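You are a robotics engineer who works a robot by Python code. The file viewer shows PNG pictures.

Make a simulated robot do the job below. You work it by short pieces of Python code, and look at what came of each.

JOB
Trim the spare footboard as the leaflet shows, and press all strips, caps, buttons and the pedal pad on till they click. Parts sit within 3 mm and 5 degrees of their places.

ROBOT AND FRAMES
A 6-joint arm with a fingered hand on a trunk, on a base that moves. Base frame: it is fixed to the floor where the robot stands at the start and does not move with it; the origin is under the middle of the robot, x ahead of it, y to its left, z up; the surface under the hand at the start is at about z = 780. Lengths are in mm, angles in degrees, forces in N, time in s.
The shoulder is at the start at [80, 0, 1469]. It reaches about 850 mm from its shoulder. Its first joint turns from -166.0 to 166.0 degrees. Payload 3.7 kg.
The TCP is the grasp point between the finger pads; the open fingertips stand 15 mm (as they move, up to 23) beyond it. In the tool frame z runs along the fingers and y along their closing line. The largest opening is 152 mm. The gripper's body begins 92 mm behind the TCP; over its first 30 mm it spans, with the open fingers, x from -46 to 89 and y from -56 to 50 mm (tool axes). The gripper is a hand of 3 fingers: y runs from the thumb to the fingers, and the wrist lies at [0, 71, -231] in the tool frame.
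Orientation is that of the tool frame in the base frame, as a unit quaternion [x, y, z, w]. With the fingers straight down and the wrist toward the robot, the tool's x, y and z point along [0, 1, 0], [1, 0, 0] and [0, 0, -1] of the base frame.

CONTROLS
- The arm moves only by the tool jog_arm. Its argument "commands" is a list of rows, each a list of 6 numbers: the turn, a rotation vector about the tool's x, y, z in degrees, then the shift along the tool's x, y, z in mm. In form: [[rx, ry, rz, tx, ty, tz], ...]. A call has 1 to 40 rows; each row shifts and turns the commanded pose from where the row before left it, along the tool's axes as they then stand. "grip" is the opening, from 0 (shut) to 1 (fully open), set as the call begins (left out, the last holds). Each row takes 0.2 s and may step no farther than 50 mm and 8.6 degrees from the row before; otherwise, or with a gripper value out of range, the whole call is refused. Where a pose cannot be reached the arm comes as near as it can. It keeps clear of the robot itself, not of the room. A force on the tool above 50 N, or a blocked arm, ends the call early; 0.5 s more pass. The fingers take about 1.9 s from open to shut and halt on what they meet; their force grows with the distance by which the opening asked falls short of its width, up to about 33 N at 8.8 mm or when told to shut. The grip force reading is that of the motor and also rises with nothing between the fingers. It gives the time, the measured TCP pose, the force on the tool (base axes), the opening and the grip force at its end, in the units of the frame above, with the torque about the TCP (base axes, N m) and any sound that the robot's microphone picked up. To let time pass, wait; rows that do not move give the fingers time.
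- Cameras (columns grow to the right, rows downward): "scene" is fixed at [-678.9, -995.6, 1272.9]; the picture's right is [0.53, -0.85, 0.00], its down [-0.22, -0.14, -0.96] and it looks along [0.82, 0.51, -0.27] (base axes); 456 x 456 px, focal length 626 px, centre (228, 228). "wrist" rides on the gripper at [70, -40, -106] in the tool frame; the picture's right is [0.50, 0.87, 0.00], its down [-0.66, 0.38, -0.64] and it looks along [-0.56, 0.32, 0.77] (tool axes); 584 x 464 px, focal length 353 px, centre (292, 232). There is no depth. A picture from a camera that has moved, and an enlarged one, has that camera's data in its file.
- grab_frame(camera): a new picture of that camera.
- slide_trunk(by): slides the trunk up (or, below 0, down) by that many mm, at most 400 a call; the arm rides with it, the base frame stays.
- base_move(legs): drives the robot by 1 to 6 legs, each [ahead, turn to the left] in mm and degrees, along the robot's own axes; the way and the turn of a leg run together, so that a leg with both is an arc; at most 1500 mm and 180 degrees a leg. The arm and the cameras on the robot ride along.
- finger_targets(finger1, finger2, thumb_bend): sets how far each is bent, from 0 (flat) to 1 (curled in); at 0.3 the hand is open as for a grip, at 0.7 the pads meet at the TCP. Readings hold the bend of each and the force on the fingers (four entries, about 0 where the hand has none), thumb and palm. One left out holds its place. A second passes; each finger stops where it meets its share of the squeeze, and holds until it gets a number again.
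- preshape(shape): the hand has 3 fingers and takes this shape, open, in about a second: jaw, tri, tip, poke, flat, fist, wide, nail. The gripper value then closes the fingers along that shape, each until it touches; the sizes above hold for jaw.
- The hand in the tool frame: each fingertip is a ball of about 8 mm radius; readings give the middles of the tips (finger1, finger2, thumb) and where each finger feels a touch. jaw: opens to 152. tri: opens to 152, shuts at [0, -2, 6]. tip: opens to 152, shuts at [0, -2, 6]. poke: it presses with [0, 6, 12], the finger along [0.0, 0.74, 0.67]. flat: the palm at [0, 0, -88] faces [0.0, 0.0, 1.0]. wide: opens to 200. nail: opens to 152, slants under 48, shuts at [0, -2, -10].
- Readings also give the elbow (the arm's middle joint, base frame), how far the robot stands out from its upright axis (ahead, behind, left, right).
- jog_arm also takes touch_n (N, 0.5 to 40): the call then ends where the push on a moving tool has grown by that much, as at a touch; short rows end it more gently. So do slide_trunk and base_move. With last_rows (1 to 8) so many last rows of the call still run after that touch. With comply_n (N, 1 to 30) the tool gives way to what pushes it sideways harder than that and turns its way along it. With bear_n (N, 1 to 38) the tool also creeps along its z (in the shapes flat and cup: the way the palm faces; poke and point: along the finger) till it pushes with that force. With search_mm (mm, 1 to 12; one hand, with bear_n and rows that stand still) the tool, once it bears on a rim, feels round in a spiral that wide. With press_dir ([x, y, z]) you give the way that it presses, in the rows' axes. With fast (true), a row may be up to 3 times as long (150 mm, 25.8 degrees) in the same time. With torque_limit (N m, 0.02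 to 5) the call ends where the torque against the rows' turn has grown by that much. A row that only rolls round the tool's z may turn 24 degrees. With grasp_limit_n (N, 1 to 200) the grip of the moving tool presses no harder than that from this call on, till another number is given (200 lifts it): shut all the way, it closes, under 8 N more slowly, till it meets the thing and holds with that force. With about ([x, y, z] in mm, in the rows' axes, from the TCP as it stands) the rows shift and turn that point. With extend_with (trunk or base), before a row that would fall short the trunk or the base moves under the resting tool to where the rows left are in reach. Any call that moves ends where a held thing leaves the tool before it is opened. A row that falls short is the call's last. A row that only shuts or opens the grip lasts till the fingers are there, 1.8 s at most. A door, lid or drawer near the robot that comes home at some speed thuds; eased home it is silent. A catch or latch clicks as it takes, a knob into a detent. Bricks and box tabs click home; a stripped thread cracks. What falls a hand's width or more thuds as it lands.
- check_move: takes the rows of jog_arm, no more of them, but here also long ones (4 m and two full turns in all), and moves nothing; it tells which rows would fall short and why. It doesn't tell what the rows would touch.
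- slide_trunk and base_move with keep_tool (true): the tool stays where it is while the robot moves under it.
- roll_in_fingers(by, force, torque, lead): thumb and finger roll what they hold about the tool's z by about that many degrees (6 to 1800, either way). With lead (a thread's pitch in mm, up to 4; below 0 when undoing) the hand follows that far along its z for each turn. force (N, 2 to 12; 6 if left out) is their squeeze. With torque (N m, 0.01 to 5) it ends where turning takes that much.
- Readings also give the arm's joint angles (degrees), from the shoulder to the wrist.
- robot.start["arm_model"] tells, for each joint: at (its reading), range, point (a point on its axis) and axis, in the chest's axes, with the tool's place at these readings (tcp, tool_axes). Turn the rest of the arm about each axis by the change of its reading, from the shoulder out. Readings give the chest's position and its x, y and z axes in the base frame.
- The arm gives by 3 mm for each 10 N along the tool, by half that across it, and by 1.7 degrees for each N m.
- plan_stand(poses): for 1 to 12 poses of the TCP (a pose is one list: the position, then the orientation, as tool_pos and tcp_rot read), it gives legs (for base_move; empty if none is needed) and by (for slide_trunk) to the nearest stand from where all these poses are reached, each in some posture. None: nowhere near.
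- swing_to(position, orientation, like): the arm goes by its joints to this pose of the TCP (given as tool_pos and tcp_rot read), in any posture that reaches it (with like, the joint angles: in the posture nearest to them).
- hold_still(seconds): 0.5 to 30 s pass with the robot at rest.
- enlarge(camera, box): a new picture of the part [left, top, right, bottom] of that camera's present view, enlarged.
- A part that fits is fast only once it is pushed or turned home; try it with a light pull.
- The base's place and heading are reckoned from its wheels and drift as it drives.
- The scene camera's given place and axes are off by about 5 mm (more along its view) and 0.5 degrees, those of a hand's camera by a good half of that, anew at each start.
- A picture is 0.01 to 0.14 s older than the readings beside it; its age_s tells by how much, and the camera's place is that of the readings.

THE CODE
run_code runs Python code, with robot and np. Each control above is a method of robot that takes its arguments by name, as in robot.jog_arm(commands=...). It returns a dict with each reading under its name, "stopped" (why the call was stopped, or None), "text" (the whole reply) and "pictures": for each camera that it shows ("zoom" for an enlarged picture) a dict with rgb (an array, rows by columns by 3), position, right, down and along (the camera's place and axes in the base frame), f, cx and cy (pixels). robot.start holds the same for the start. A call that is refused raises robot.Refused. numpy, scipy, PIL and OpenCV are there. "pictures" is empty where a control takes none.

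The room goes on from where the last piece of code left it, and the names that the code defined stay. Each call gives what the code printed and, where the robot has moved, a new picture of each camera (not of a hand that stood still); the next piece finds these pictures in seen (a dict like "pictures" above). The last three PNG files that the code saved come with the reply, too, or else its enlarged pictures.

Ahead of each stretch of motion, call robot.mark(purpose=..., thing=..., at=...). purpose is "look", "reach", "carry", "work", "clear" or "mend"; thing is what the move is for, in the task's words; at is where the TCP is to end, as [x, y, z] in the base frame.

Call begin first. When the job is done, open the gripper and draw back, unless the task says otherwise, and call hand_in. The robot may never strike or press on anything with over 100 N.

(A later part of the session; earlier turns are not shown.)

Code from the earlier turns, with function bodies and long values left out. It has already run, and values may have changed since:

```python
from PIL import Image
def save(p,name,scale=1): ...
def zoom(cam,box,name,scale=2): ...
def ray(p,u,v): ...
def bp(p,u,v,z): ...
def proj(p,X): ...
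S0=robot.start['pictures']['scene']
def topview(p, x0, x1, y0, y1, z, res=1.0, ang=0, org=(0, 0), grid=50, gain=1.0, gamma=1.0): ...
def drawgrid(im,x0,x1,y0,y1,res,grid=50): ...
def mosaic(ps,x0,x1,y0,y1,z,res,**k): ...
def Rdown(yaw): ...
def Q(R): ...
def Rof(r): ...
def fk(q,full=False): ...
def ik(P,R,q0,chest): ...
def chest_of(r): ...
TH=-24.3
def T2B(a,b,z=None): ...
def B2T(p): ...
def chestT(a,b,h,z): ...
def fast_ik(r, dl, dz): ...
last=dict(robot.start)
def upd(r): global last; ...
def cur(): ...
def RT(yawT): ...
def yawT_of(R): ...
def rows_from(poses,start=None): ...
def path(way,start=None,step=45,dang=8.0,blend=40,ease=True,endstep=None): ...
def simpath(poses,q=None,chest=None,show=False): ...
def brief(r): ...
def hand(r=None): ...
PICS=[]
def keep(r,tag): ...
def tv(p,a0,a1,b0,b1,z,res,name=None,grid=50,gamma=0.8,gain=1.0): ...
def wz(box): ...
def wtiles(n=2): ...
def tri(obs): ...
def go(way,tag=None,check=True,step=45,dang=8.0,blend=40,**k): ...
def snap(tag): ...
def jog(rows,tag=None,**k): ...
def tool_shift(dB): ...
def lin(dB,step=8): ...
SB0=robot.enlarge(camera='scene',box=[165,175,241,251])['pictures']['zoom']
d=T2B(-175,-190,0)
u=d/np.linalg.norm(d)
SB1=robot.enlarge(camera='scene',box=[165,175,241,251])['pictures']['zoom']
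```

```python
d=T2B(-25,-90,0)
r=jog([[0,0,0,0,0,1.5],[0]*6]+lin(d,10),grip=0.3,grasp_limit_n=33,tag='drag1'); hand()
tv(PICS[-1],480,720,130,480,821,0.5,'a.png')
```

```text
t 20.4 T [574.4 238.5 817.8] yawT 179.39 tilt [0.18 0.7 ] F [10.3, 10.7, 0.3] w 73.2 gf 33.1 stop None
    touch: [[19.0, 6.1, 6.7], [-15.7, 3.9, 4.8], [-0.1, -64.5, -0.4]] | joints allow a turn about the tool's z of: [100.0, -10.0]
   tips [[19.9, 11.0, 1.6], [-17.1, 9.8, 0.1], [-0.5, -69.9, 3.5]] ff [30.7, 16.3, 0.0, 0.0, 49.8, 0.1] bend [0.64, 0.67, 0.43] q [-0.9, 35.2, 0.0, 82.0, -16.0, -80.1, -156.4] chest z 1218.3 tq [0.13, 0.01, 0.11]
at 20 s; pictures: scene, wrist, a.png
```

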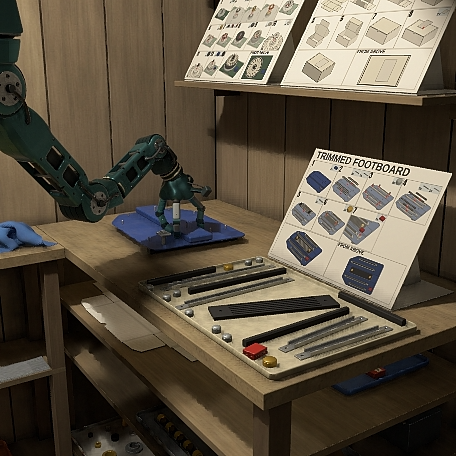

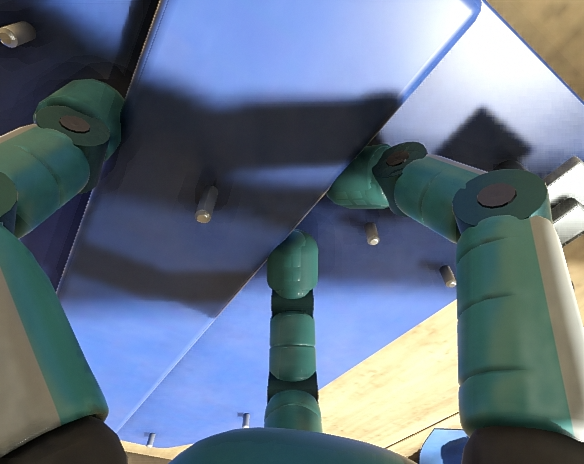

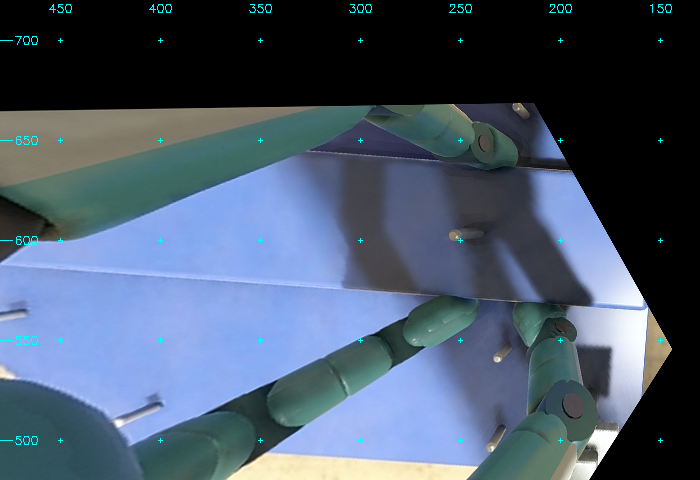

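```python
P,R=cur()
poses=path([(P+T2B(-100,-25,0),RT(182))],step=12)
print(simpath(poses))
r=jog(rows_from(poses),tag='drag2'); hand()
tv(PICS[-1],380,620,100,450,821,0.5,'a.png')
```

```text
{'err': np.float64(0.0), 'elbow_z': 909, 'j6': -92, 'j7': 160, 'q': array([  -3.87,   19.98,    0.  ,  109.75,  -16.43,  -92.47, -160.05])}
t 23.1 T [479.2 208.  816. ] yawT 178.82 tilt [-0.48 -0.1 ] F [16.8, -2.9, -2.5] w 76.7 gf 33.0 stop None
    touch: [[7.5, -1.2, 3.6], -, [-1.1, -76.8, -2.7]] | joints allow a turn about the tool's z of: [60.0, -10.0]
   tips [[8.5, 4.8, -2.2], [-6.6, 3.0, -5.0], [0.1, -80.1, 2.0]] ff [38.5, 0.0, 0.0, 0.0, 52.4, 0.1] bend [0.72, 0.74, 0.39] q [-3.3, 20.6, 0.0, 108.4, -18.0, -92.8, -158.0] chest z 1218.4 tq [0.29, 0.34, -1.23]
at 23 s; pictures: scene, wrist, a.png
```

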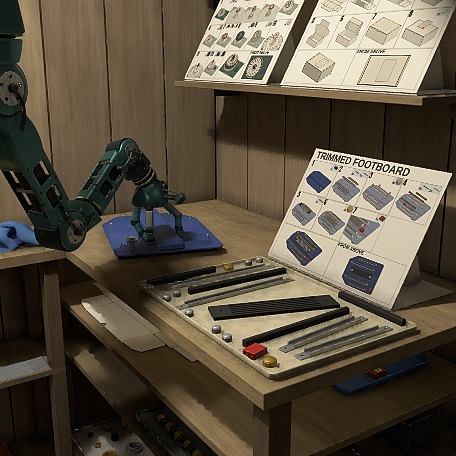

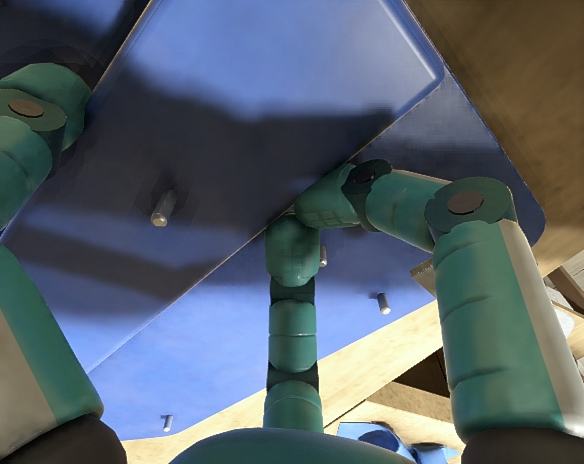

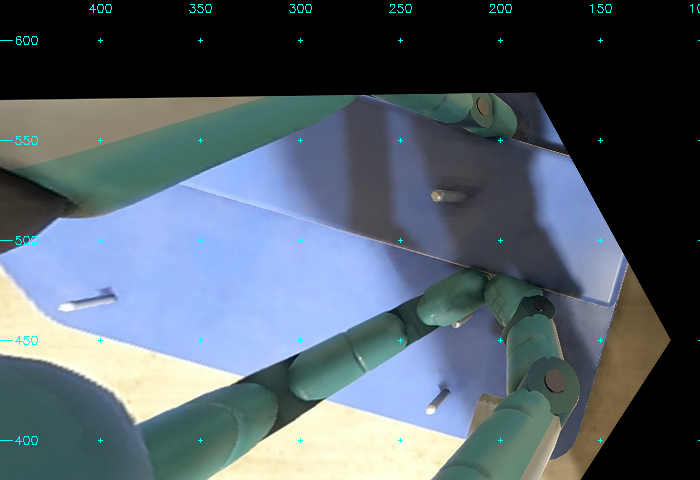

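```python
def ft(**k):
    r=upd(robot.finger_targets(**k)); brief(r); hand(); return r
robot.mark(purpose='mend',thing='footboard',at=T2B(551,377,820).tolist())
r=jog([[0,0,2.5]+tool_shift(T2B(6,2,1))]); hand()
r=ft(finger1=0.65,finger2=0.65,thumb_bend=0.28)
```

```text
t 23.7 T [481.7 209.7 816.8] yawT 177.07 tilt [-0.7  -0.21] F [6.4, 1.5, -0.2] w 77.4 gf 33.0 stop None
    touch: [[9.7, 0.2, 4.4], [-3.7, -3.2, -0.6], [-1.4, -73.7, -1.1]] | joints allow a turn about the tool's z of: [50.0, -10.0]
   tips [[10.0, 6.0, -1.9], [-6.6, 3.0, -5.0], [0.0, -78.9, 2.1]] ff [38.6, 3.7, 0.0, 0.0, 45.1, 0.1] bend [0.71, 0.74, 0.39] q [-3.7, 21.4, 0.0, 107.1, -19.2, -93.2, -156.5] chest z 1218.6 tq [0.26, 0.33, -0.9]
t 25.0 T [478.3 207.1 819.6] yawT 178.98 tilt [ 0.13 -0.63] F [-0.5, -0.3, 0.2] w 107.5 gf 0.2 stop None
    mean force: [4.15, -0.81, 0.94]
   tips [[14.6, 9.5, -1.1], [-17.6, 10.1, 0.8], [-0.2, -112.7, -10.9]] ff [0.2, 0.0, 0.0, 0.0, 0.0, 0.0] bend [0.68, 0.66, 0.3] q [-3.8, 20.9, 0.0, 108.1, -18.8, -92.7, -158.2] chest z 1218.2 tq [0.0, 0.03, 0.03]
at 25 s; pictures: scene, wrist
```

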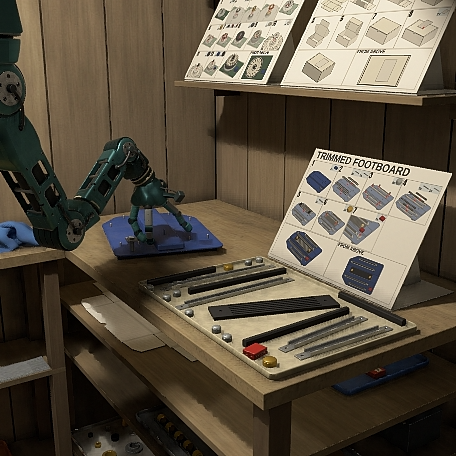

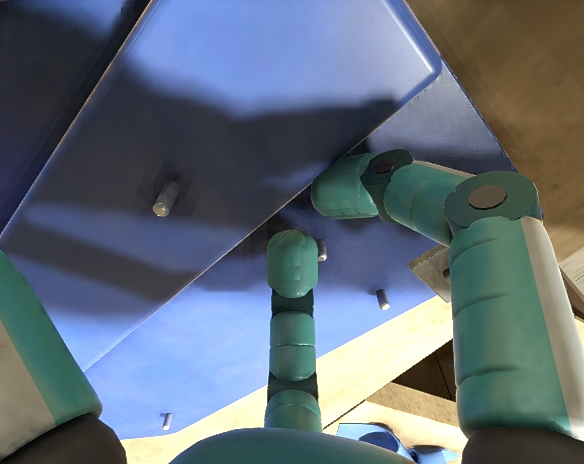

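```python
p=snap('release1')
e1=B2T(bp(p,105,360,821)); e2=B2T(bp(p,430,90,821)); f1=B2T(bp(p,0,243,821)); f2=B2T(bp(p,153,0,821)); m=B2T(bp(p,161,210,838))
print(e1,e2,f1,f2,m)
ax=(e1-e2)[:2]; ax/=np.linalg.norm(ax); ang=np.degrees(np.arctan2(ax[1],ax[0])); nr=np.array([ax[1],-ax[0]]); print(ang,(f1-e1)[:2]@nr,(f2-e1)[:2]@nr,(m-e1)[:2]@nr)
```

```text
[521.62 347.56 821.  ] [465.69 149.58 821.  ] [575.   278.25 821.  ] [543.21 166.95 821.  ] [522.26 216.58 838.  ]
74.22639898599753 70.20946644459477 69.87611525202652 36.221093319506174
at 25 s; pictures: none, as the robot has not moved
```

```python
c=e1[:2]+35*nr; c=c+((m[:2]-c)@ax+158)*ax; g=c-nr*17; print(c,g)
P,R=cur(); yaw=ang+90
r=go([(P+[0,0,28],R),(T2B(g[0],g[1],850),RT(yaw)),(T2B(g[0],g[1],846),RT(yaw))],grip=0.8,step=35,blend=20,tag='regrip'); hand()
tv(PICS[-1],430,680,250,550,821,0.5,'a.png')
```

```text
[564.03 368.97] [547.67 373.59]
t 27.0 T [548.7 374.5 847.4] yawT 164.35 tilt [-0.47 -0.2 ] F [0.1, 0.5, -0.2] w 121.1 gf 0.1 stop None
    joints allow a turn about the tool's z of: [30.0, -40.0]
   tips [[59.7, 33.8, 6.2], [-59.8, 35.2, 5.5], [0.1, -68.8, 6.0]] ff [0.0, 0.0, 0.0, 0.1, 0.0, 0.0] bend [0.38, 0.38, 0.38] q [-17.1, 50.7, 0.0, 57.5, -32.6, -85.1, -126.9] chest z 1218.3 tq [0.0, -0.01, 0.0]
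at 27 s; pictures: scene, wrist, a.png
```

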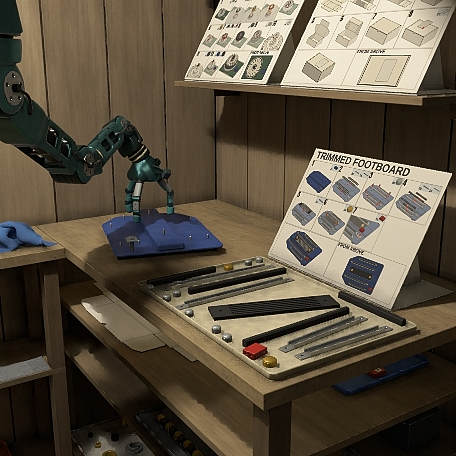

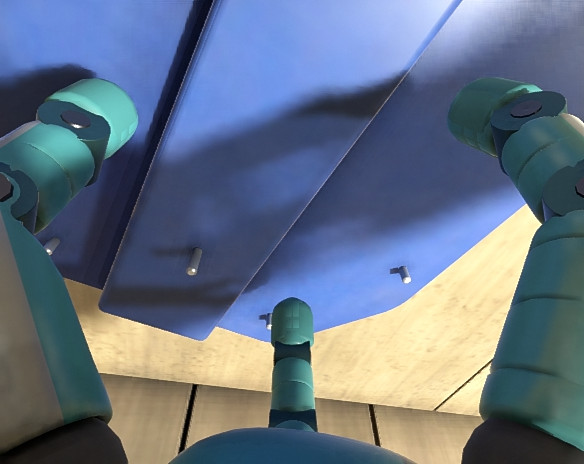

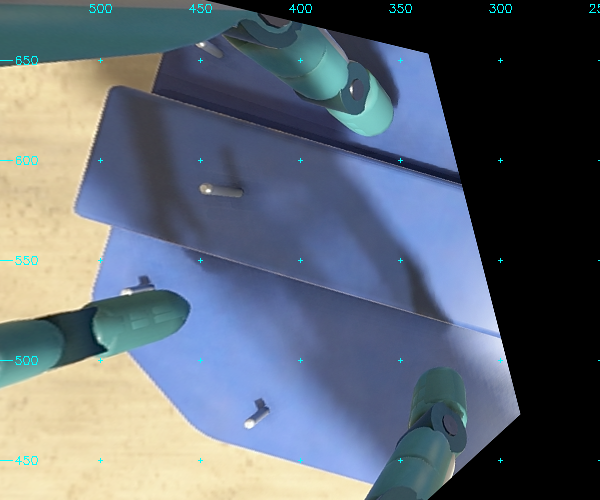

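```python
r=jog(lin([0,0,819.5-last['tool_pos'][2]],10))
r=jog([[0]*6]*4,grip=0.5,grasp_limit_n=20); hand()
robot.mark(purpose='carry',thing='footboard',at=T2B(432,296,819).tolist())
poses=path([(T2B(432,296,819),RT(181))],step=12); print(simpath(poses))
r=jog(rows_from(poses),tag='drag3',touch_n=35); hand()
tv(PICS[-1],300,620,150,500,821,0.5,'a.png')
```

```text
t 28.1 T [548.3 375.6 818.5] yawT 164.20 tilt [-0.48 -0.04] F [-0.4, -0.5, -0.5] w 121.1 gf 0.0 stop None
    joints allow a turn about the tool's z of: [30.0, -40.0]
t 29.4 T [547.5 374.9 818.4] yawT 164.20 tilt [-0.65 -0.05] F [-2.7, 1.9, 0.3] w 84.4 gf 20.4 stop None
    mean force: [0.23, 0.3, 0.77] | touch: [[36.0, 15.2, 4.6], [-34.9, 14.5, 4.8], [0.6, -54.6, 6.5]] | joints allow a turn about the tool's z of: [30.0, -40.0]
   tips [[36.1, 20.8, 5.0], [-35.0, 19.6, 5.0], [-0.2, -60.7, 6.1]] ff [11.5, 9.3, 0.1, 0.0, 17.8, 0.0] bend [0.53, 0.54, 0.44] q [-17.2, 49.8, 0.0, 53.2, -32.8, -80.7, -124.0] chest z 1218.2 tq [-0.05, -0.07, -0.04]
{'err': np.float64(0.0), 'elbow_z': 915, 'j6': -95, 'j7': 149, 'q': array([ -17.86,   22.12,    0.  ,  106.2 ,  -25.16,  -95.43, -148.73])}
t 35.5 T [444.3 297.9 820.4] yawT 181.04 tilt [1.8  0.49] F [21.0, -3.7, 2.4] w 77.3 gf 7.6 stop None
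    touch: [[23.8, 6.5, 3.5], -, [-0.4, -71.1, 0.6]] | joints allow a turn about the tool's z of: [40.0, -20.0]
   tips [[21.8, 12.3, 1.7], [-19.5, 11.1, 0.7], [-0.1, -76.1, 2.6]] ff [7.7, 0.0, 0.0, 0.0, 26.9, 0.0] bend [0.62, 0.64, 0.41] q [-17.6, 22.5, 0.0, 105.5, -25.6, -93.3, -148.5] chest z 1218.7 tq [0.02, -0.03, 0.0]
at 36 s; pictures: scene, wrist, a.png
```

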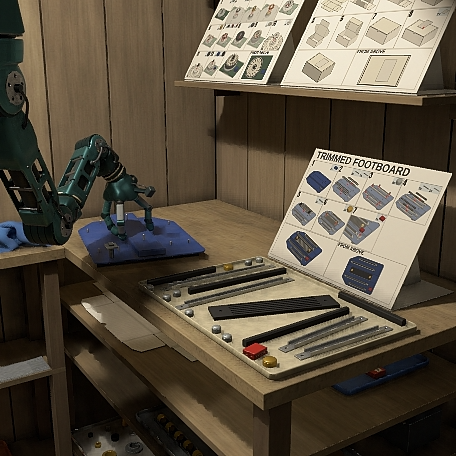

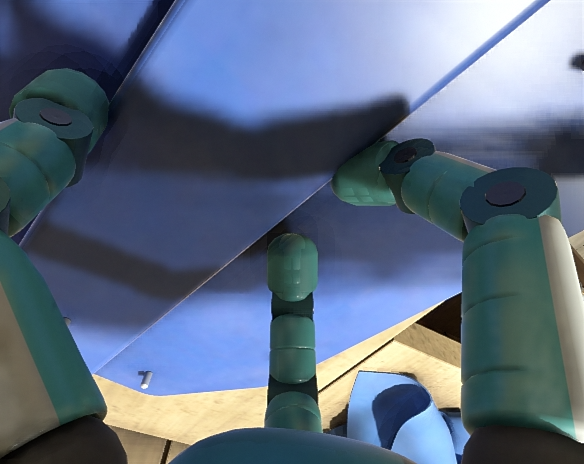

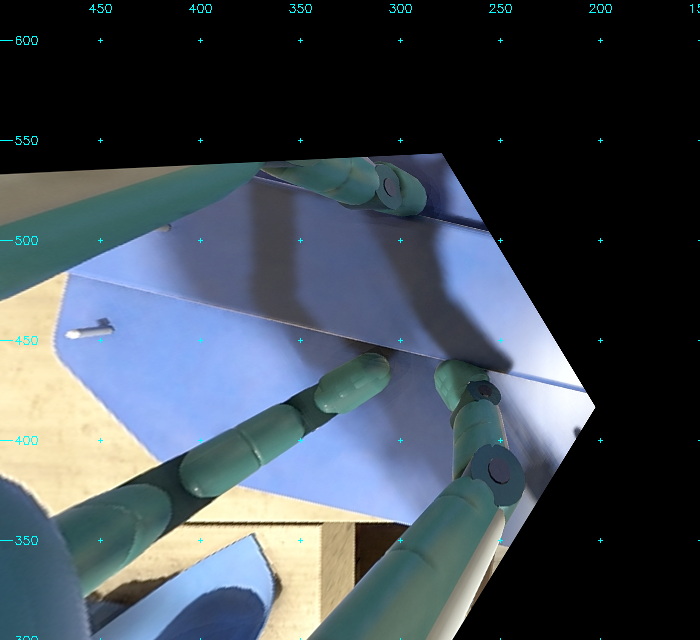

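```python
p=PICS[-1]
e1=B2T(bp(p,105,367,821)); e2=B2T(bp(p,545,3,821)); print(e1,e2)
ax=(e1-e2)[:2]; ax/=np.linalg.norm(ax); ang=np.degrees(np.arctan2(ax[1],ax[0])); nr=np.array([ax[1],-ax[0]]); print(ang)
sl=B2T(bp(p,147,372,804)); print(sl)
c=e1[:2]+35*nr; c=c+((sl[:2]-c)@ax-36)*ax; g=c-nr*35; print(c,g)
robot.mark(purpose='mend',thing='footboard',at=T2B(g[0],g[1],819).tolist())
r=jog([[0,0,0]+tool_shift(T2B(10,0,0)),[0]*6],grip=1.0); hand()
P,R=cur()
r=go([(P+[0,0,28],R),(T2B(g[0],g[1],848),RT(ang+90)),(T2B(g[0],g[1],840),RT(ang+90))],step=35,blend=20,tag='hook'); hand()
tv(PICS[-1],380,630,280,550,821,0.5,'a.png')
```

```text
[479.49 453.63 821.  ] [424.26 207.81 821.  ]
77.33867484337162
[452.66 479.69 804.  ]
[510.03 429.91] [475.88 437.58]
t 36.4 T [443.6 295.7 817.9] yawT 181.04 tilt [0.57 0.05] F [0.2, -0.8, -0.4] w 149.3 gf 0.1 stop None
    joints allow a turn about the tool's z of: [50.0, -20.0]
   tips [[80.8, 47.1, 2.6], [-74.6, 43.0, 6.0], [0.4, -87.2, 4.9]] ff [0.1, 0.1, 0.1, 0.1, 0.0, 0.0] bend [0.22, 0.28, 0.31] q [-17.1, 23.1, 0.0, 104.0, -25.0, -93.5, -148.8] chest z 1220.6 tq [-0.01, 0.02, -0.02]
t 38.3 T [475.  439.2 840. ] yawT 167.64 tilt [-0.18  0.14] F [0.2, 0.0, 0.4] w 151.9 gf 0.1 stop None
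    joints allow a turn about the tool's z of: [40.0, -50.0]
   tips [[73.7, 42.7, 6.1], [-72.8, 41.5, 6.1], [0.2, -84.8, 6.3]] ff [0.0, 0.1, 0.0, 0.0, 0.1, 0.0] bend [0.3, 0.3, 0.29] q [-27.2, 48.4, 0.0, 60.8, -35.2, -89.1, -121.9] chest z 1220.8 tq [0.0, -0.01, -0.01]
at 38 s; pictures: scene, wrist, a.png
```

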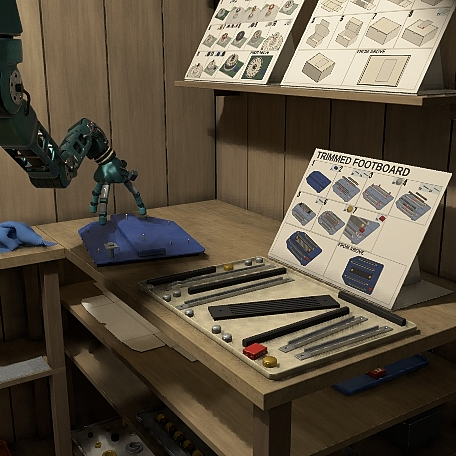

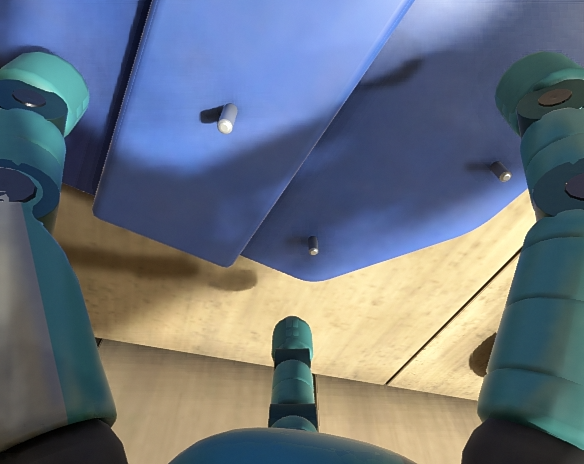

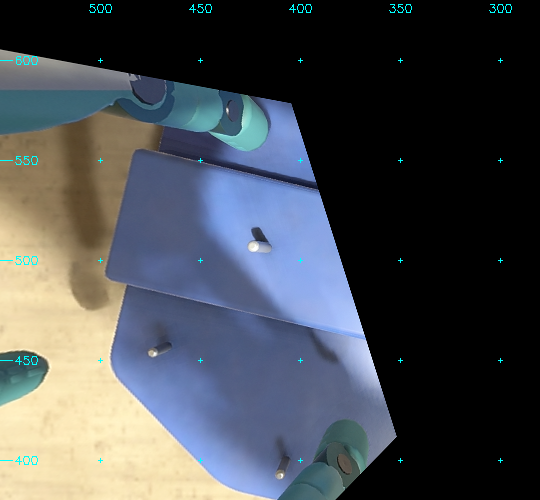

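```python
r=jog(lin([0,0,820-last['tool_pos'][2]],10))
robot.mark(purpose='carry',thing='footboard',at=T2B(398,441,820).tolist())
poses=path([(T2B(398,441,820),RT(177))],step=12); print(simpath(poses))
r=jog(rows_from(poses),tag='hook2',touch_n=30); hand()
tv(PICS[-1],300,580,280,550,821,0.5,'a.png')
```

```text
t 39.1 T [474.6 439.9 819.9] yawT 167.79 tilt [-0.34  0.13] F [0.4, -0.3, 0.2] w 151.9 gf 0.0 stop None
    joints allow a turn about the tool's z of: [30.0, -50.0]
{'err': np.float64(0.0), 'elbow_z': 968, 'j6': -93, 'j7': 128, 'q': array([ -34.14,   36.71,    0.  ,   79.25,  -34.47,  -93.33, -127.68])}
t 42.7 T [411.4 438.1 824.9] yawT 176.30 tilt [2.01 0.28] F [19.6, -8.6, 6.1] w 150.9 gf 0.0 stop None
    touch: [-, -, [-0.2, -77.2, 5.4]] | joints allow a turn about the tool's z of: [50.0, -40.0]
   tips [[73.7, 42.7, 6.1], [-72.8, 41.5, 6.1], [-0.8, -84.0, 6.6]] ff [0.0, 0.0, 0.1, 0.0, 22.1, 0.0] bend [0.3, 0.3, 0.3] q [-33.6, 37.0, 0.0, 79.5, -35.9, -92.4, -127.8] chest z 1218.6 tq [-0.23, -0.45, 0.1]
at 43 s; pictures: scene, wrist, a.png
```

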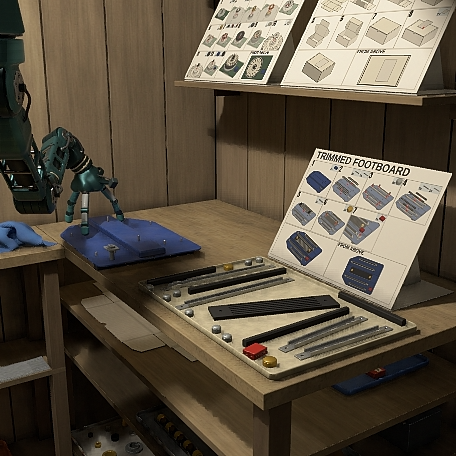

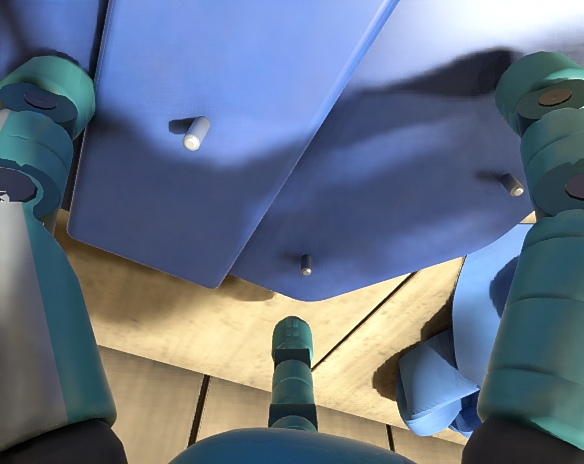

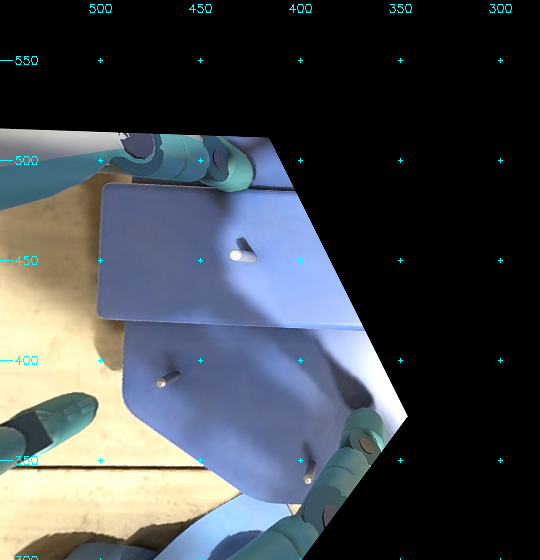

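```python
def sz(cx,cy,w=76):
    return robot.enlarge(camera='scene',box=[cx-w/2,cy-w/2,cx+w/2,cy+w/2])['pictures']['zoom']
ST=[sz(x,y) for x in range(170,420,60) for y in range(280,380,40)]
im=mosaic([S0]+ST,300,710,-280,30,786,0.4,ang=TH,gamma=0.5); Image.fromarray(drawgrid(im,300,710,-280,30,0.4)).save('a.png')
im=mosaic([S0]+ST,300,710,-530,-220,786,0.4,ang=TH,gamma=0.6); Image.fromarray(drawgrid(im,300,710,-530,-220,0.4)).save('b.png')
A=sz(295,350,50); save(A,'c.png',2)
```

```text
at 43 s; pictures: a.png, b.png, c.png
```

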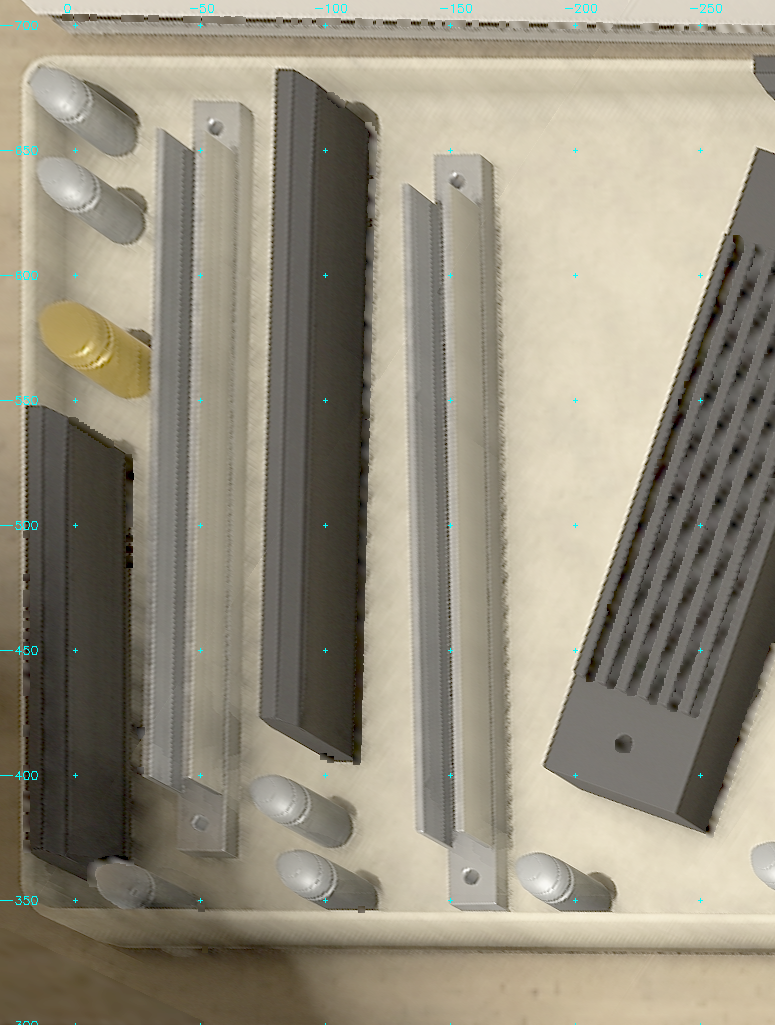

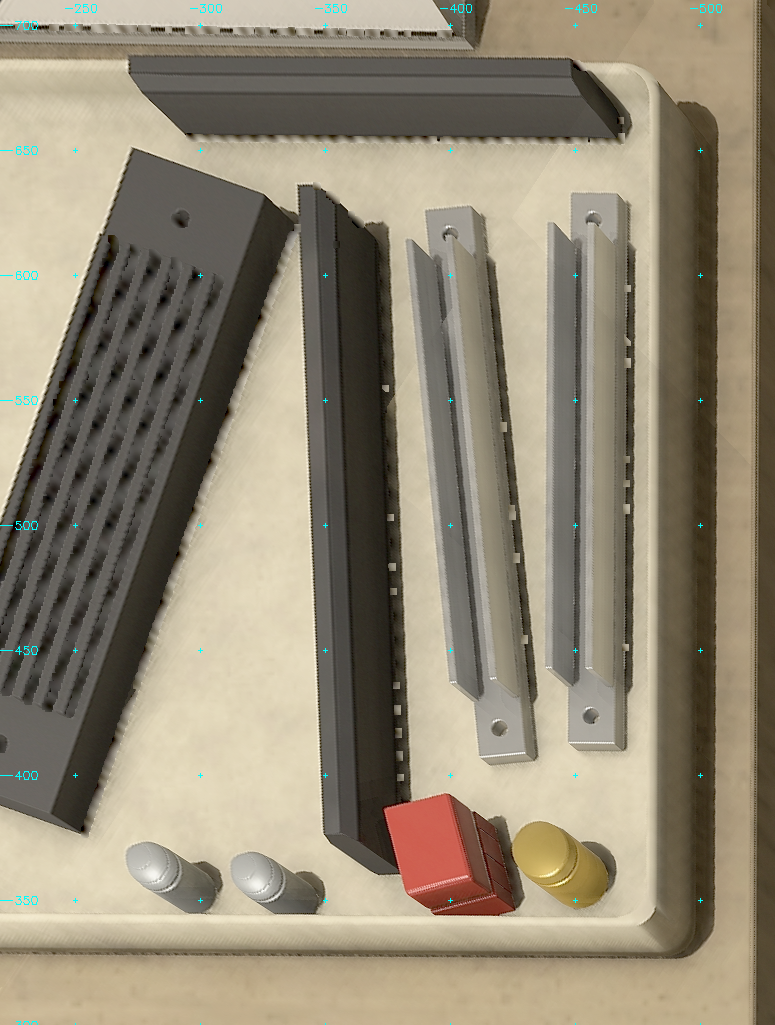

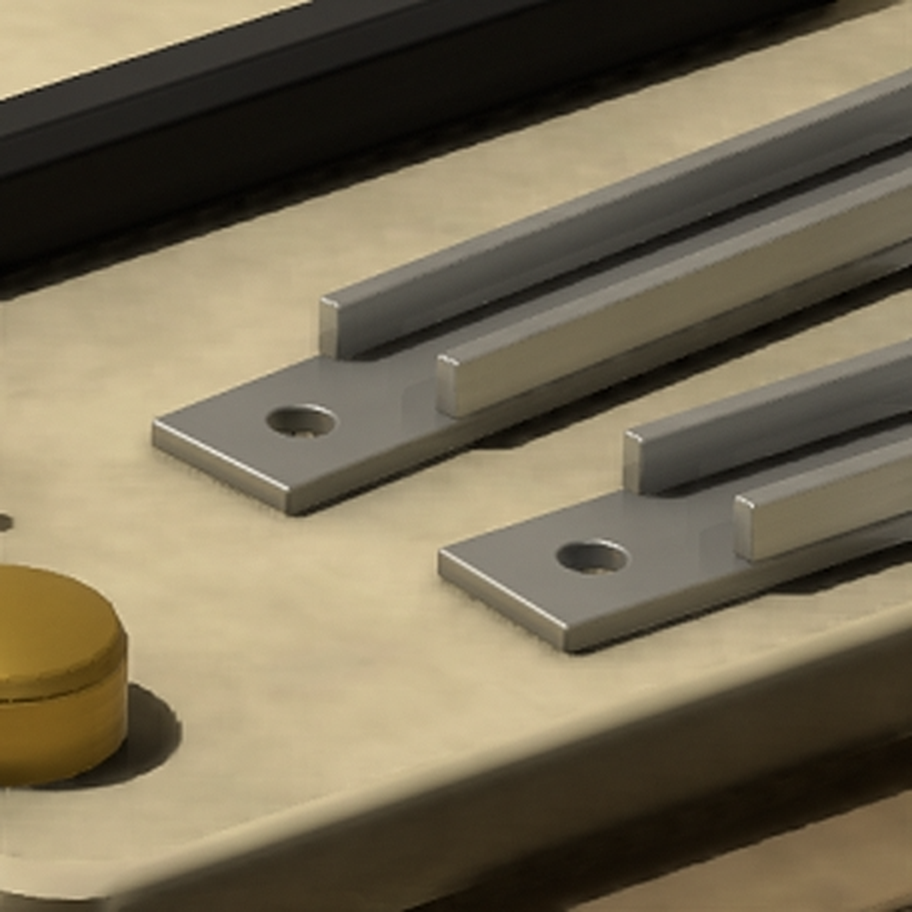

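```python
robot.mark(purpose='clear',thing='footboard',at=T2B(415,438,915).tolist())
r=jog([[0,0,0]+tool_shift(T2B(17,0,0)),[0,0,0]+tool_shift(T2B(2,0,10)),[0,0,0]+tool_shift([0,0,15])]); hand()
r=upd(robot.slide_trunk(by=70)); brief(r); hand()
snap('boardL')
SBD=[sz(x,y) for x,y in [(100,240),(160,240),(130,235),(180,245)]]
robot.mark(purpose='reach',thing='long channel',at=T2B(499,-155,800).tolist())
r=upd(robot.base_move(legs=[[27,-34]])); brief(r); hand(); print(r['robot x, y, heading'],B2T(r['chest position']),r['stands out'])
p=snap('boardview')
```

```text
t 43.9 T [416.4 440.7 844.7] yawT 176.56 tilt [0.32 0.06] F [1.5, 0.3, -0.1] w 147.4 gf 0.0 stop None
    joints allow a turn about the tool's z of: [50.0, -40.0]
   tips [[73.7, 42.7, 6.1], [-72.8, 41.5, 6.1], [-0.2, -65.2, 11.6]] ff [0.1, 0.1, 0.0, 0.0, 0.1, 0.0] bend [0.3, 0.3, 0.33] q [-32.1, 40.2, 0.0, 78.1, -34.1, -94.3, -130.3] chest z 1219.9 tq [-0.03, -0.04, -0.03]
t 45.3 T [419.8 440.6 913.5] yawT 176.56 tilt [ 0.19 -0.13] F [0.4, -0.6, 0.3] w 151.6 gf 0.0 stop None
   tips [[73.7, 42.7, 6.1], [-72.8, 41.5, 6.1], [-0.3, -84.5, 6.3]] ff [0.0, 0.1, 0.0, 0.1, 0.1, 0.0] bend [0.3, 0.3, 0.3] q [-32.0, 40.2, 0.0, 77.9, -34.0, -94.2, -130.3] chest z 1289.3 tq [0.0, -0.03, -0.05]
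t 47.6 T [618.  146.  914.1] yawT 143.85 tilt [ 0.23 -0.11] F [0.6, -0.1, 0.3] w 151.6 gf 0.0 stop None
   tips [[73.7, 42.7, 6.1], [-72.8, 41.5, 6.1], [-0.3, -84.5, 6.3]] ff [0.0, 0.0, 0.0, 0.0, 0.1, 0.0] bend [0.3, 0.3, 0.3] q [-32.0, 40.3, 0.0, 77.9, -34.0, -94.3, -130.3] chest z 1287.7 tq [0.01, 0.02, -0.01]
[24.9, -7.0, -33.0] [  27.32    3.89 1287.7 ] [650.0, 268.0, 324.0, 304.0]
at 48 s; pictures: scene, wrist, 107_zoom.png, 108_zoom.png, 109_zoom.png
```

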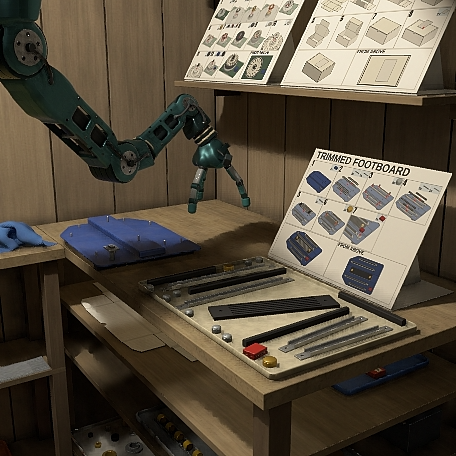

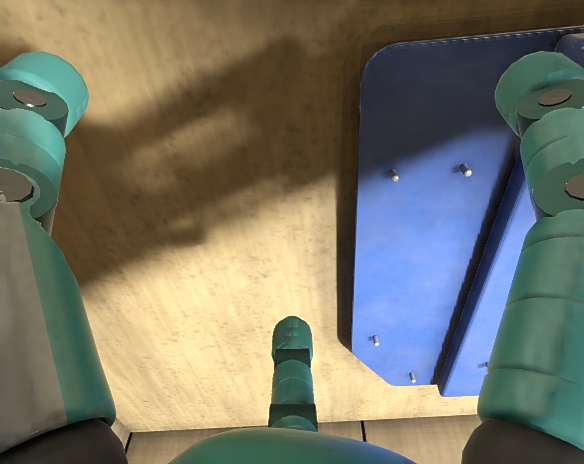

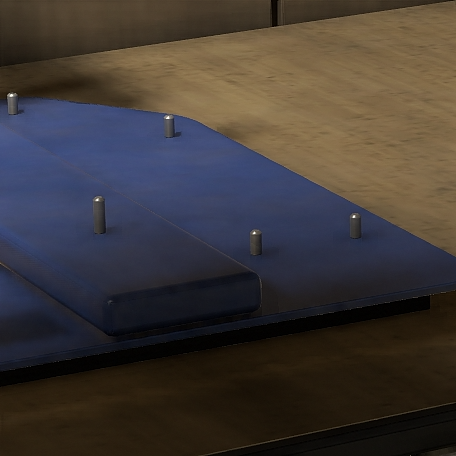

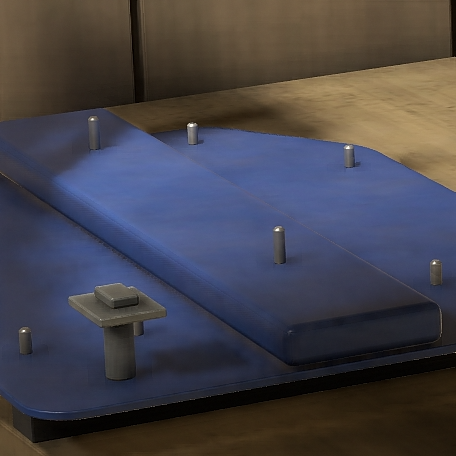

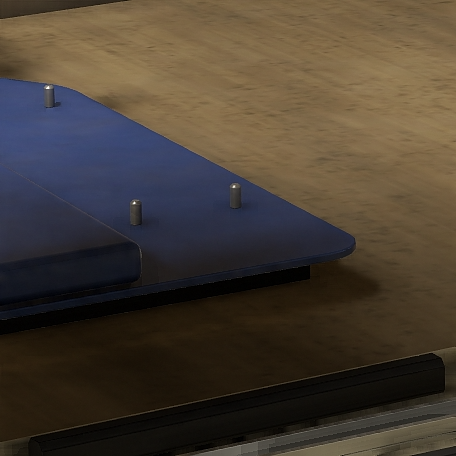

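```python
def zoom_at(cam,X,half=None,ref=None):
    ref=ref or (S0 if cam=='scene' else PICS[-1]); uv=proj(ref,X)
    if cam=='scene':
        h=half or 20; box=[uv[0]-h,uv[1]-h,uv[0]+h,uv[1]+h]; W,H=456,456
    else:
        h=half or 48; box=[uv[0]-h,uv[1]-h*464/584,uv[0]+h,uv[1]+h*464/584]; W,H=584,464
    dx=max(0,-box[0])-max(0,box[2]-W); dy=max(0,-box[1])-max(0,box[3]-H)
    box=[float(box[0]+dx),float(box[1]+dy),float(box[2]+dx),float(box[3]+dy)]
    z=dict(robot.enlarge(camera=cam,box=box)['pictures']['zoom']); z['tcp'],z['R']=cur(); z['cam']=cam; return z
def gam(im,g=0.7): return (255*(im/255.)**g).astype(np.uint8)
# approximate board model in the table frame
ang=np.radians(-2.7); EB=np.array([-np.sin(ang),np.cos(ang)]); EA=np.array([np.cos(ang),np.sin(ang)])
STUD={'NS_R':(-117,-8,815),'NS_L':(-117,192,815),'NL_R':(-68,-8,815),'NL_L':(-68,272,815),'FL_R':(68,-8,815),'FL_L':(68,272,815),'FS_R':(117,-8,815),'FS_L':(117,192,815),'M_R':(0,0,839),'M_L':(0,220,839)}
o=np.array([451,422.])-220*EB
Sa=sz(130,238,150); save(Sa,'a.png',2)
Za=wz([340,130,540,410]); save(Za,'b.png',2)
print(Sa['f'],Za['f'])
```

```text
1904.3 585.4
at 48 s; pictures: a.png, b.png
```

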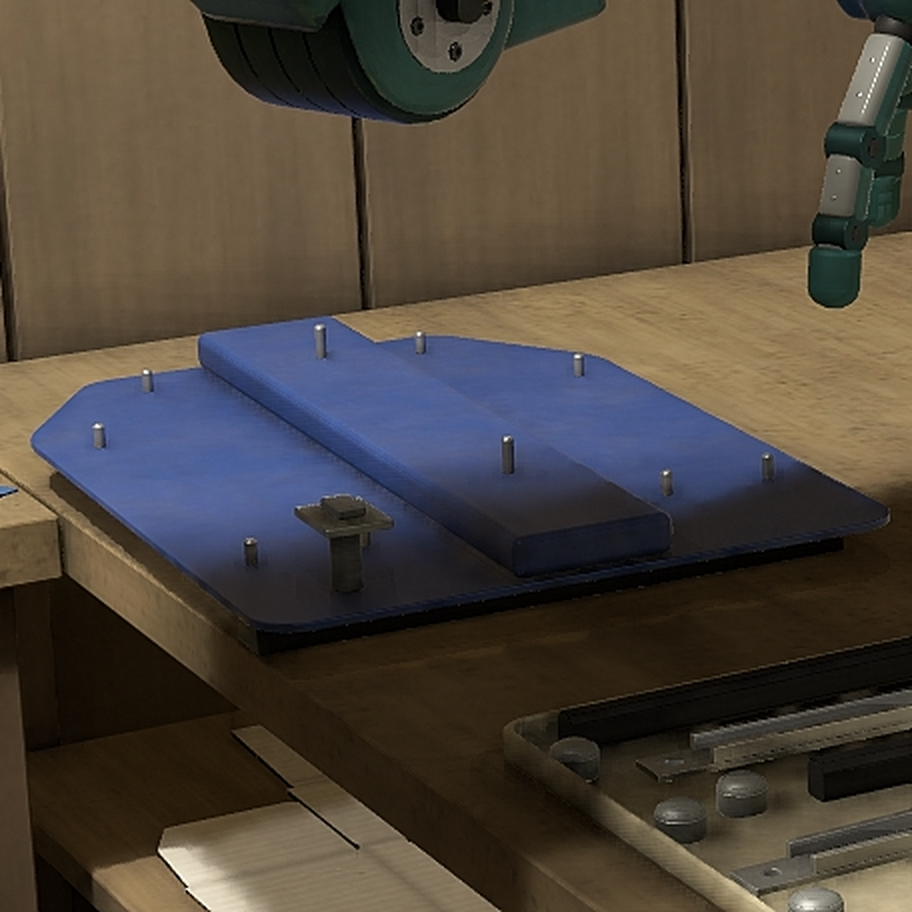

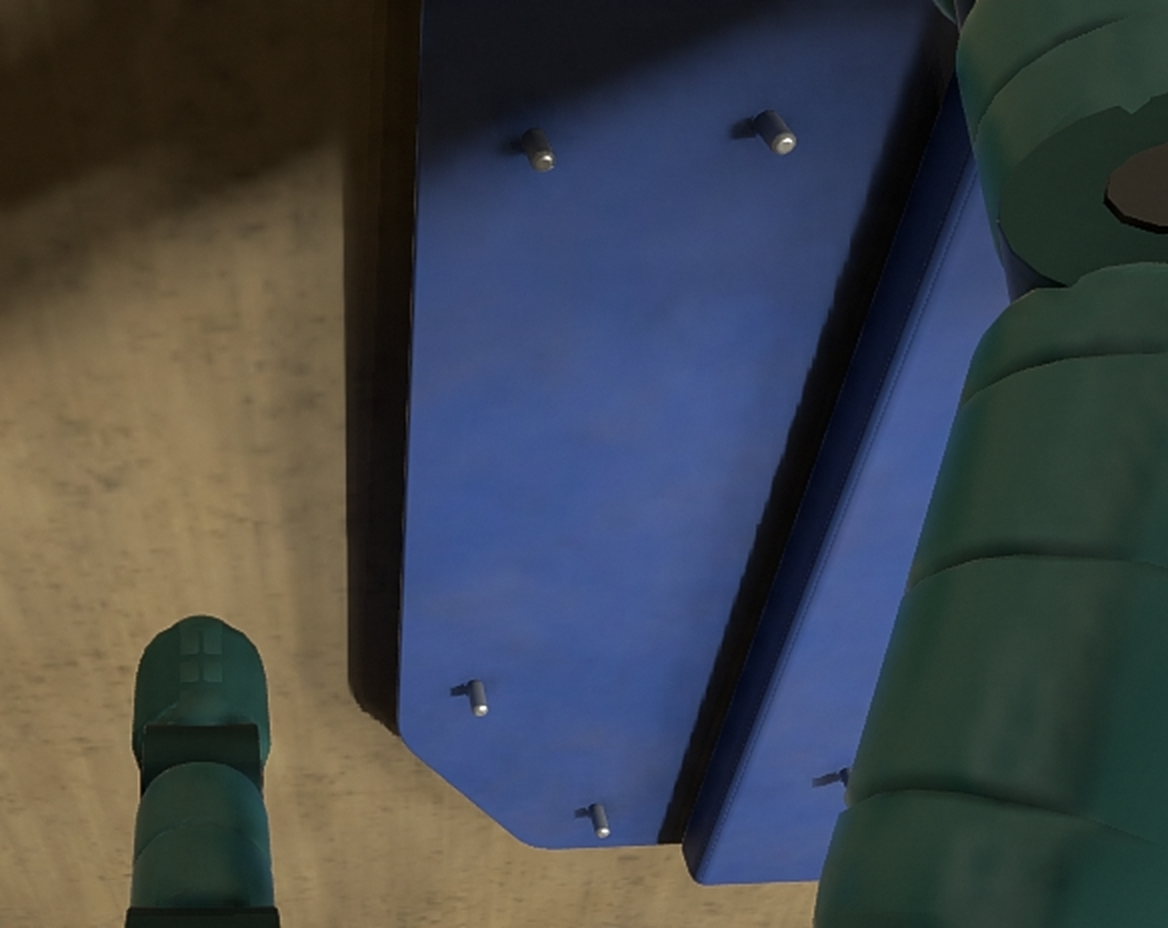

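```python
SO=dict(NS_L=(98,425),NL_L=(147,371),M_L=(320,326),FL_L=(420,333),FS_L=(578,354),FS_R=(768,455),FL_R=(667,471),M_R=(508,438),NS_R=(250,540))
WO=dict(FS_R=(543,161),FL_R=(785,144),FS_L=(481,711),FL_L=(603,833))
for k,(u,v) in SO.items():
    z=839 if k[0]=='M' else 815.5
    s=B2T(bp(Sa,u/2,v/2,z)); t=''
    if k in WO:
        w=B2T(bp(Za,WO[k][0]/2,WO[k][1]/2,z)); X,e=tri([(Sa,u/2,v/2),(Za,WO[k][0]/2,WO[k][1]/2)]); t='wrist %s tri %s %s'%(w,B2T(X),e)
    print(k,s,t)
Za['tag']='boardviewz'; PICS.append(Za)
```

```text
NS_L [328.63 386.64 815.5 ] 
NL_L [379.48 462.48 815.5 ] 
M_L [444.07 410.32 839.  ] 
FL_L [514.13 457.68 815.5 ] wrist [511.86 477.66 815.5 ] tri [515.6 465.2 817.4] [4.05, 4.05]
FS_L [559.6  380.32 815.5 ] wrist [557.78 396.16 815.5 ] tri [560.5  387.03 817.09] [3.82, 3.82]
FS_R [551.09 183.44 815.5 ] wrist [553.73 197.79 815.5 ] tri [555.52 196.63 813.21] [3.01, 3.01]
FL_R [503.81 185.93 815.5 ] wrist [505.87 199.04 815.5 ] tri [507.51 197.6  813.81] [2.76, 2.76]
M_R [434.98 193.81 839.  ] 
NS_R [320.55 191.88 815.5 ]
at 48 s; pictures: none, as the robot has not moved
```

```python
r=upd(robot.preshape(shape='nail')); brief(r); hand()
r=go([(T2B(540,-60,890),RT(108)),(T2B(502,-143,860),RT(92))],grip=0.24,tag='rail2hover'); hand()
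tv(PICS[-1],400,720,-260,20,786,0.4,'a.png')
Zs=zoom_at('scene',cur()[0]+[0,0,10],half=30); save(Zs,'b.png',2)
```

```text
t 48.5 T [618.  146.3 914.1] yawT 143.85 tilt [ 0.23 -0.11] F [0.2, 0.1, -0.4] w 151.6 gf 0.0 stop None
   tips [[73.7, 42.7, 6.1], [-72.8, 41.5, 6.1], [-0.3, -84.5, 6.3]] ff [0.0, 0.1, 0.1, 0.0, 0.0, 0.0] bend [0.3, 0.3, 0.3] q [-32.0, 40.3, 0.0, 77.9, -34.0, -94.2, -130.3] chest z 1287.7 tq [0.01, -0.01, -0.03]
t 50.7 T [ 500.7 -143.2  860.5] yawT 91.93 tilt [0.22 0.05] F [-0.3, 0.3, 0.7] w 44.1 gf 0.0 stop None
    joints allow a turn about the tool's z of: [10.0, -60.0]
   tips [[22.6, 13.2, -9.8], [-23.2, 13.7, -9.7], [0.4, -29.5, -7.1]] ff [0.0, 0.0, 0.1, 0.0, 0.1, 0.1] bend [0.66, 0.66, 0.51] q [0.8, 21.1, 0.0, 100.7, -41.3, -107.2, -119.1] chest z 1288.3 tq [0.02, 0.0, -0.01]
at 51 s; pictures: scene, wrist, a.png, b.png
```

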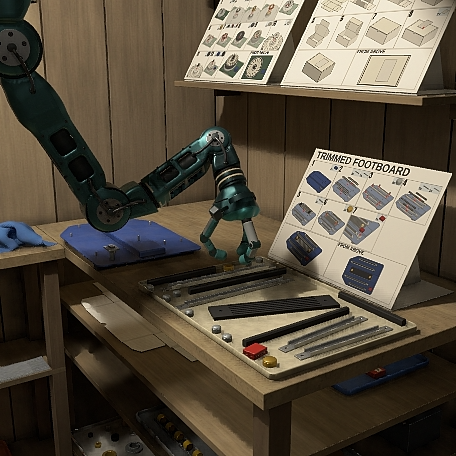

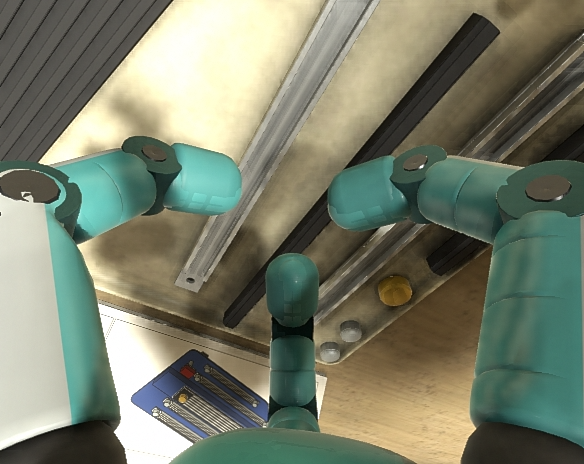

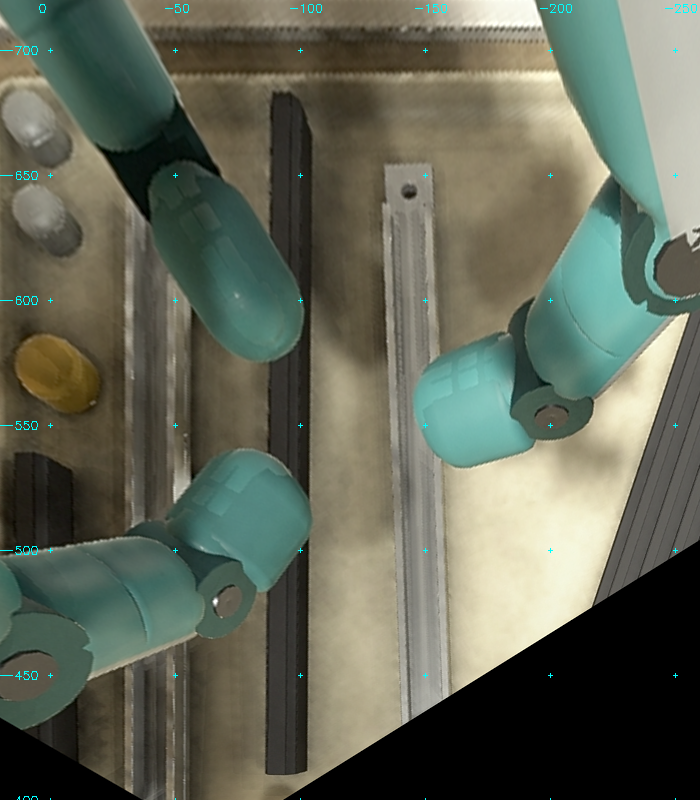

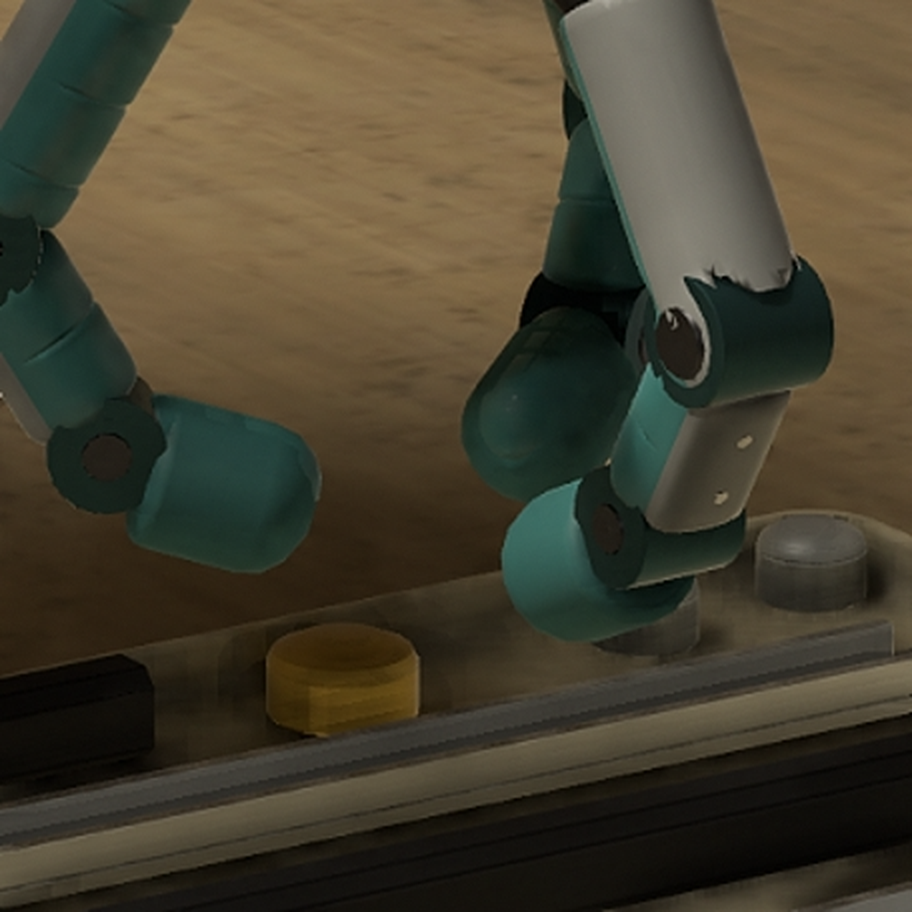

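```python
p=PICS[-1]
Zh=zoom_at('wrist',T2B(644,-143.5,786)); save(Zh,'a.png',2); Zh['tag']='rail2hoverz'
r=upd(robot.preshape(shape='jaw')); brief(r)
def tcp_for(center,yawT,yoff):  # the TCP that puts a part's middle at tool y = yoff
    return np.array(center[:2])-yoff*np.array([np.cos(np.radians(yawT)),np.sin(np.radians(yawT))])
g=tcp_for((504,-147.8),91.8,-6)
r=go([(T2B(g[0],g[1],818),RT(91.8))],grip=0.254,step=7,tag='rail2pre'); hand()
Zs=zoom_at('scene',T2B(500,-155,800),half=22); save(Zs,'b.png',2)
```

```text
t 51.7 T [ 500.9 -142.8  860.7] yawT 92.04 tilt [ 0.14 -0.09] F [-0.4, 0.9, 1.0] w 143.6 gf 0.1 stop None
t 54.0 T [ 502.8 -142.2  817.4] yawT 91.81 tilt [-0.16  0.2 ] F [-0.4, 0.0, -0.2] w 41.5 gf 5.7 stop None
    joints allow a turn about the tool's z of: [20.0, -60.0]
   tips [[20.8, 11.7, 4.6], [-21.2, 11.6, 3.8], [0.0, -30.1, 5.6]] ff [0.0, 0.1, 0.0, 0.0, 0.1, 0.1] bend [0.62, 0.62, 0.58] q [0.5, 19.3, 0.0, 93.5, -40.0, -101.0, -113.0] chest z 1288.3 tq [-0.06, 0.03, 0.04]
at 54 s; pictures: scene, wrist, a.png, b.png
```

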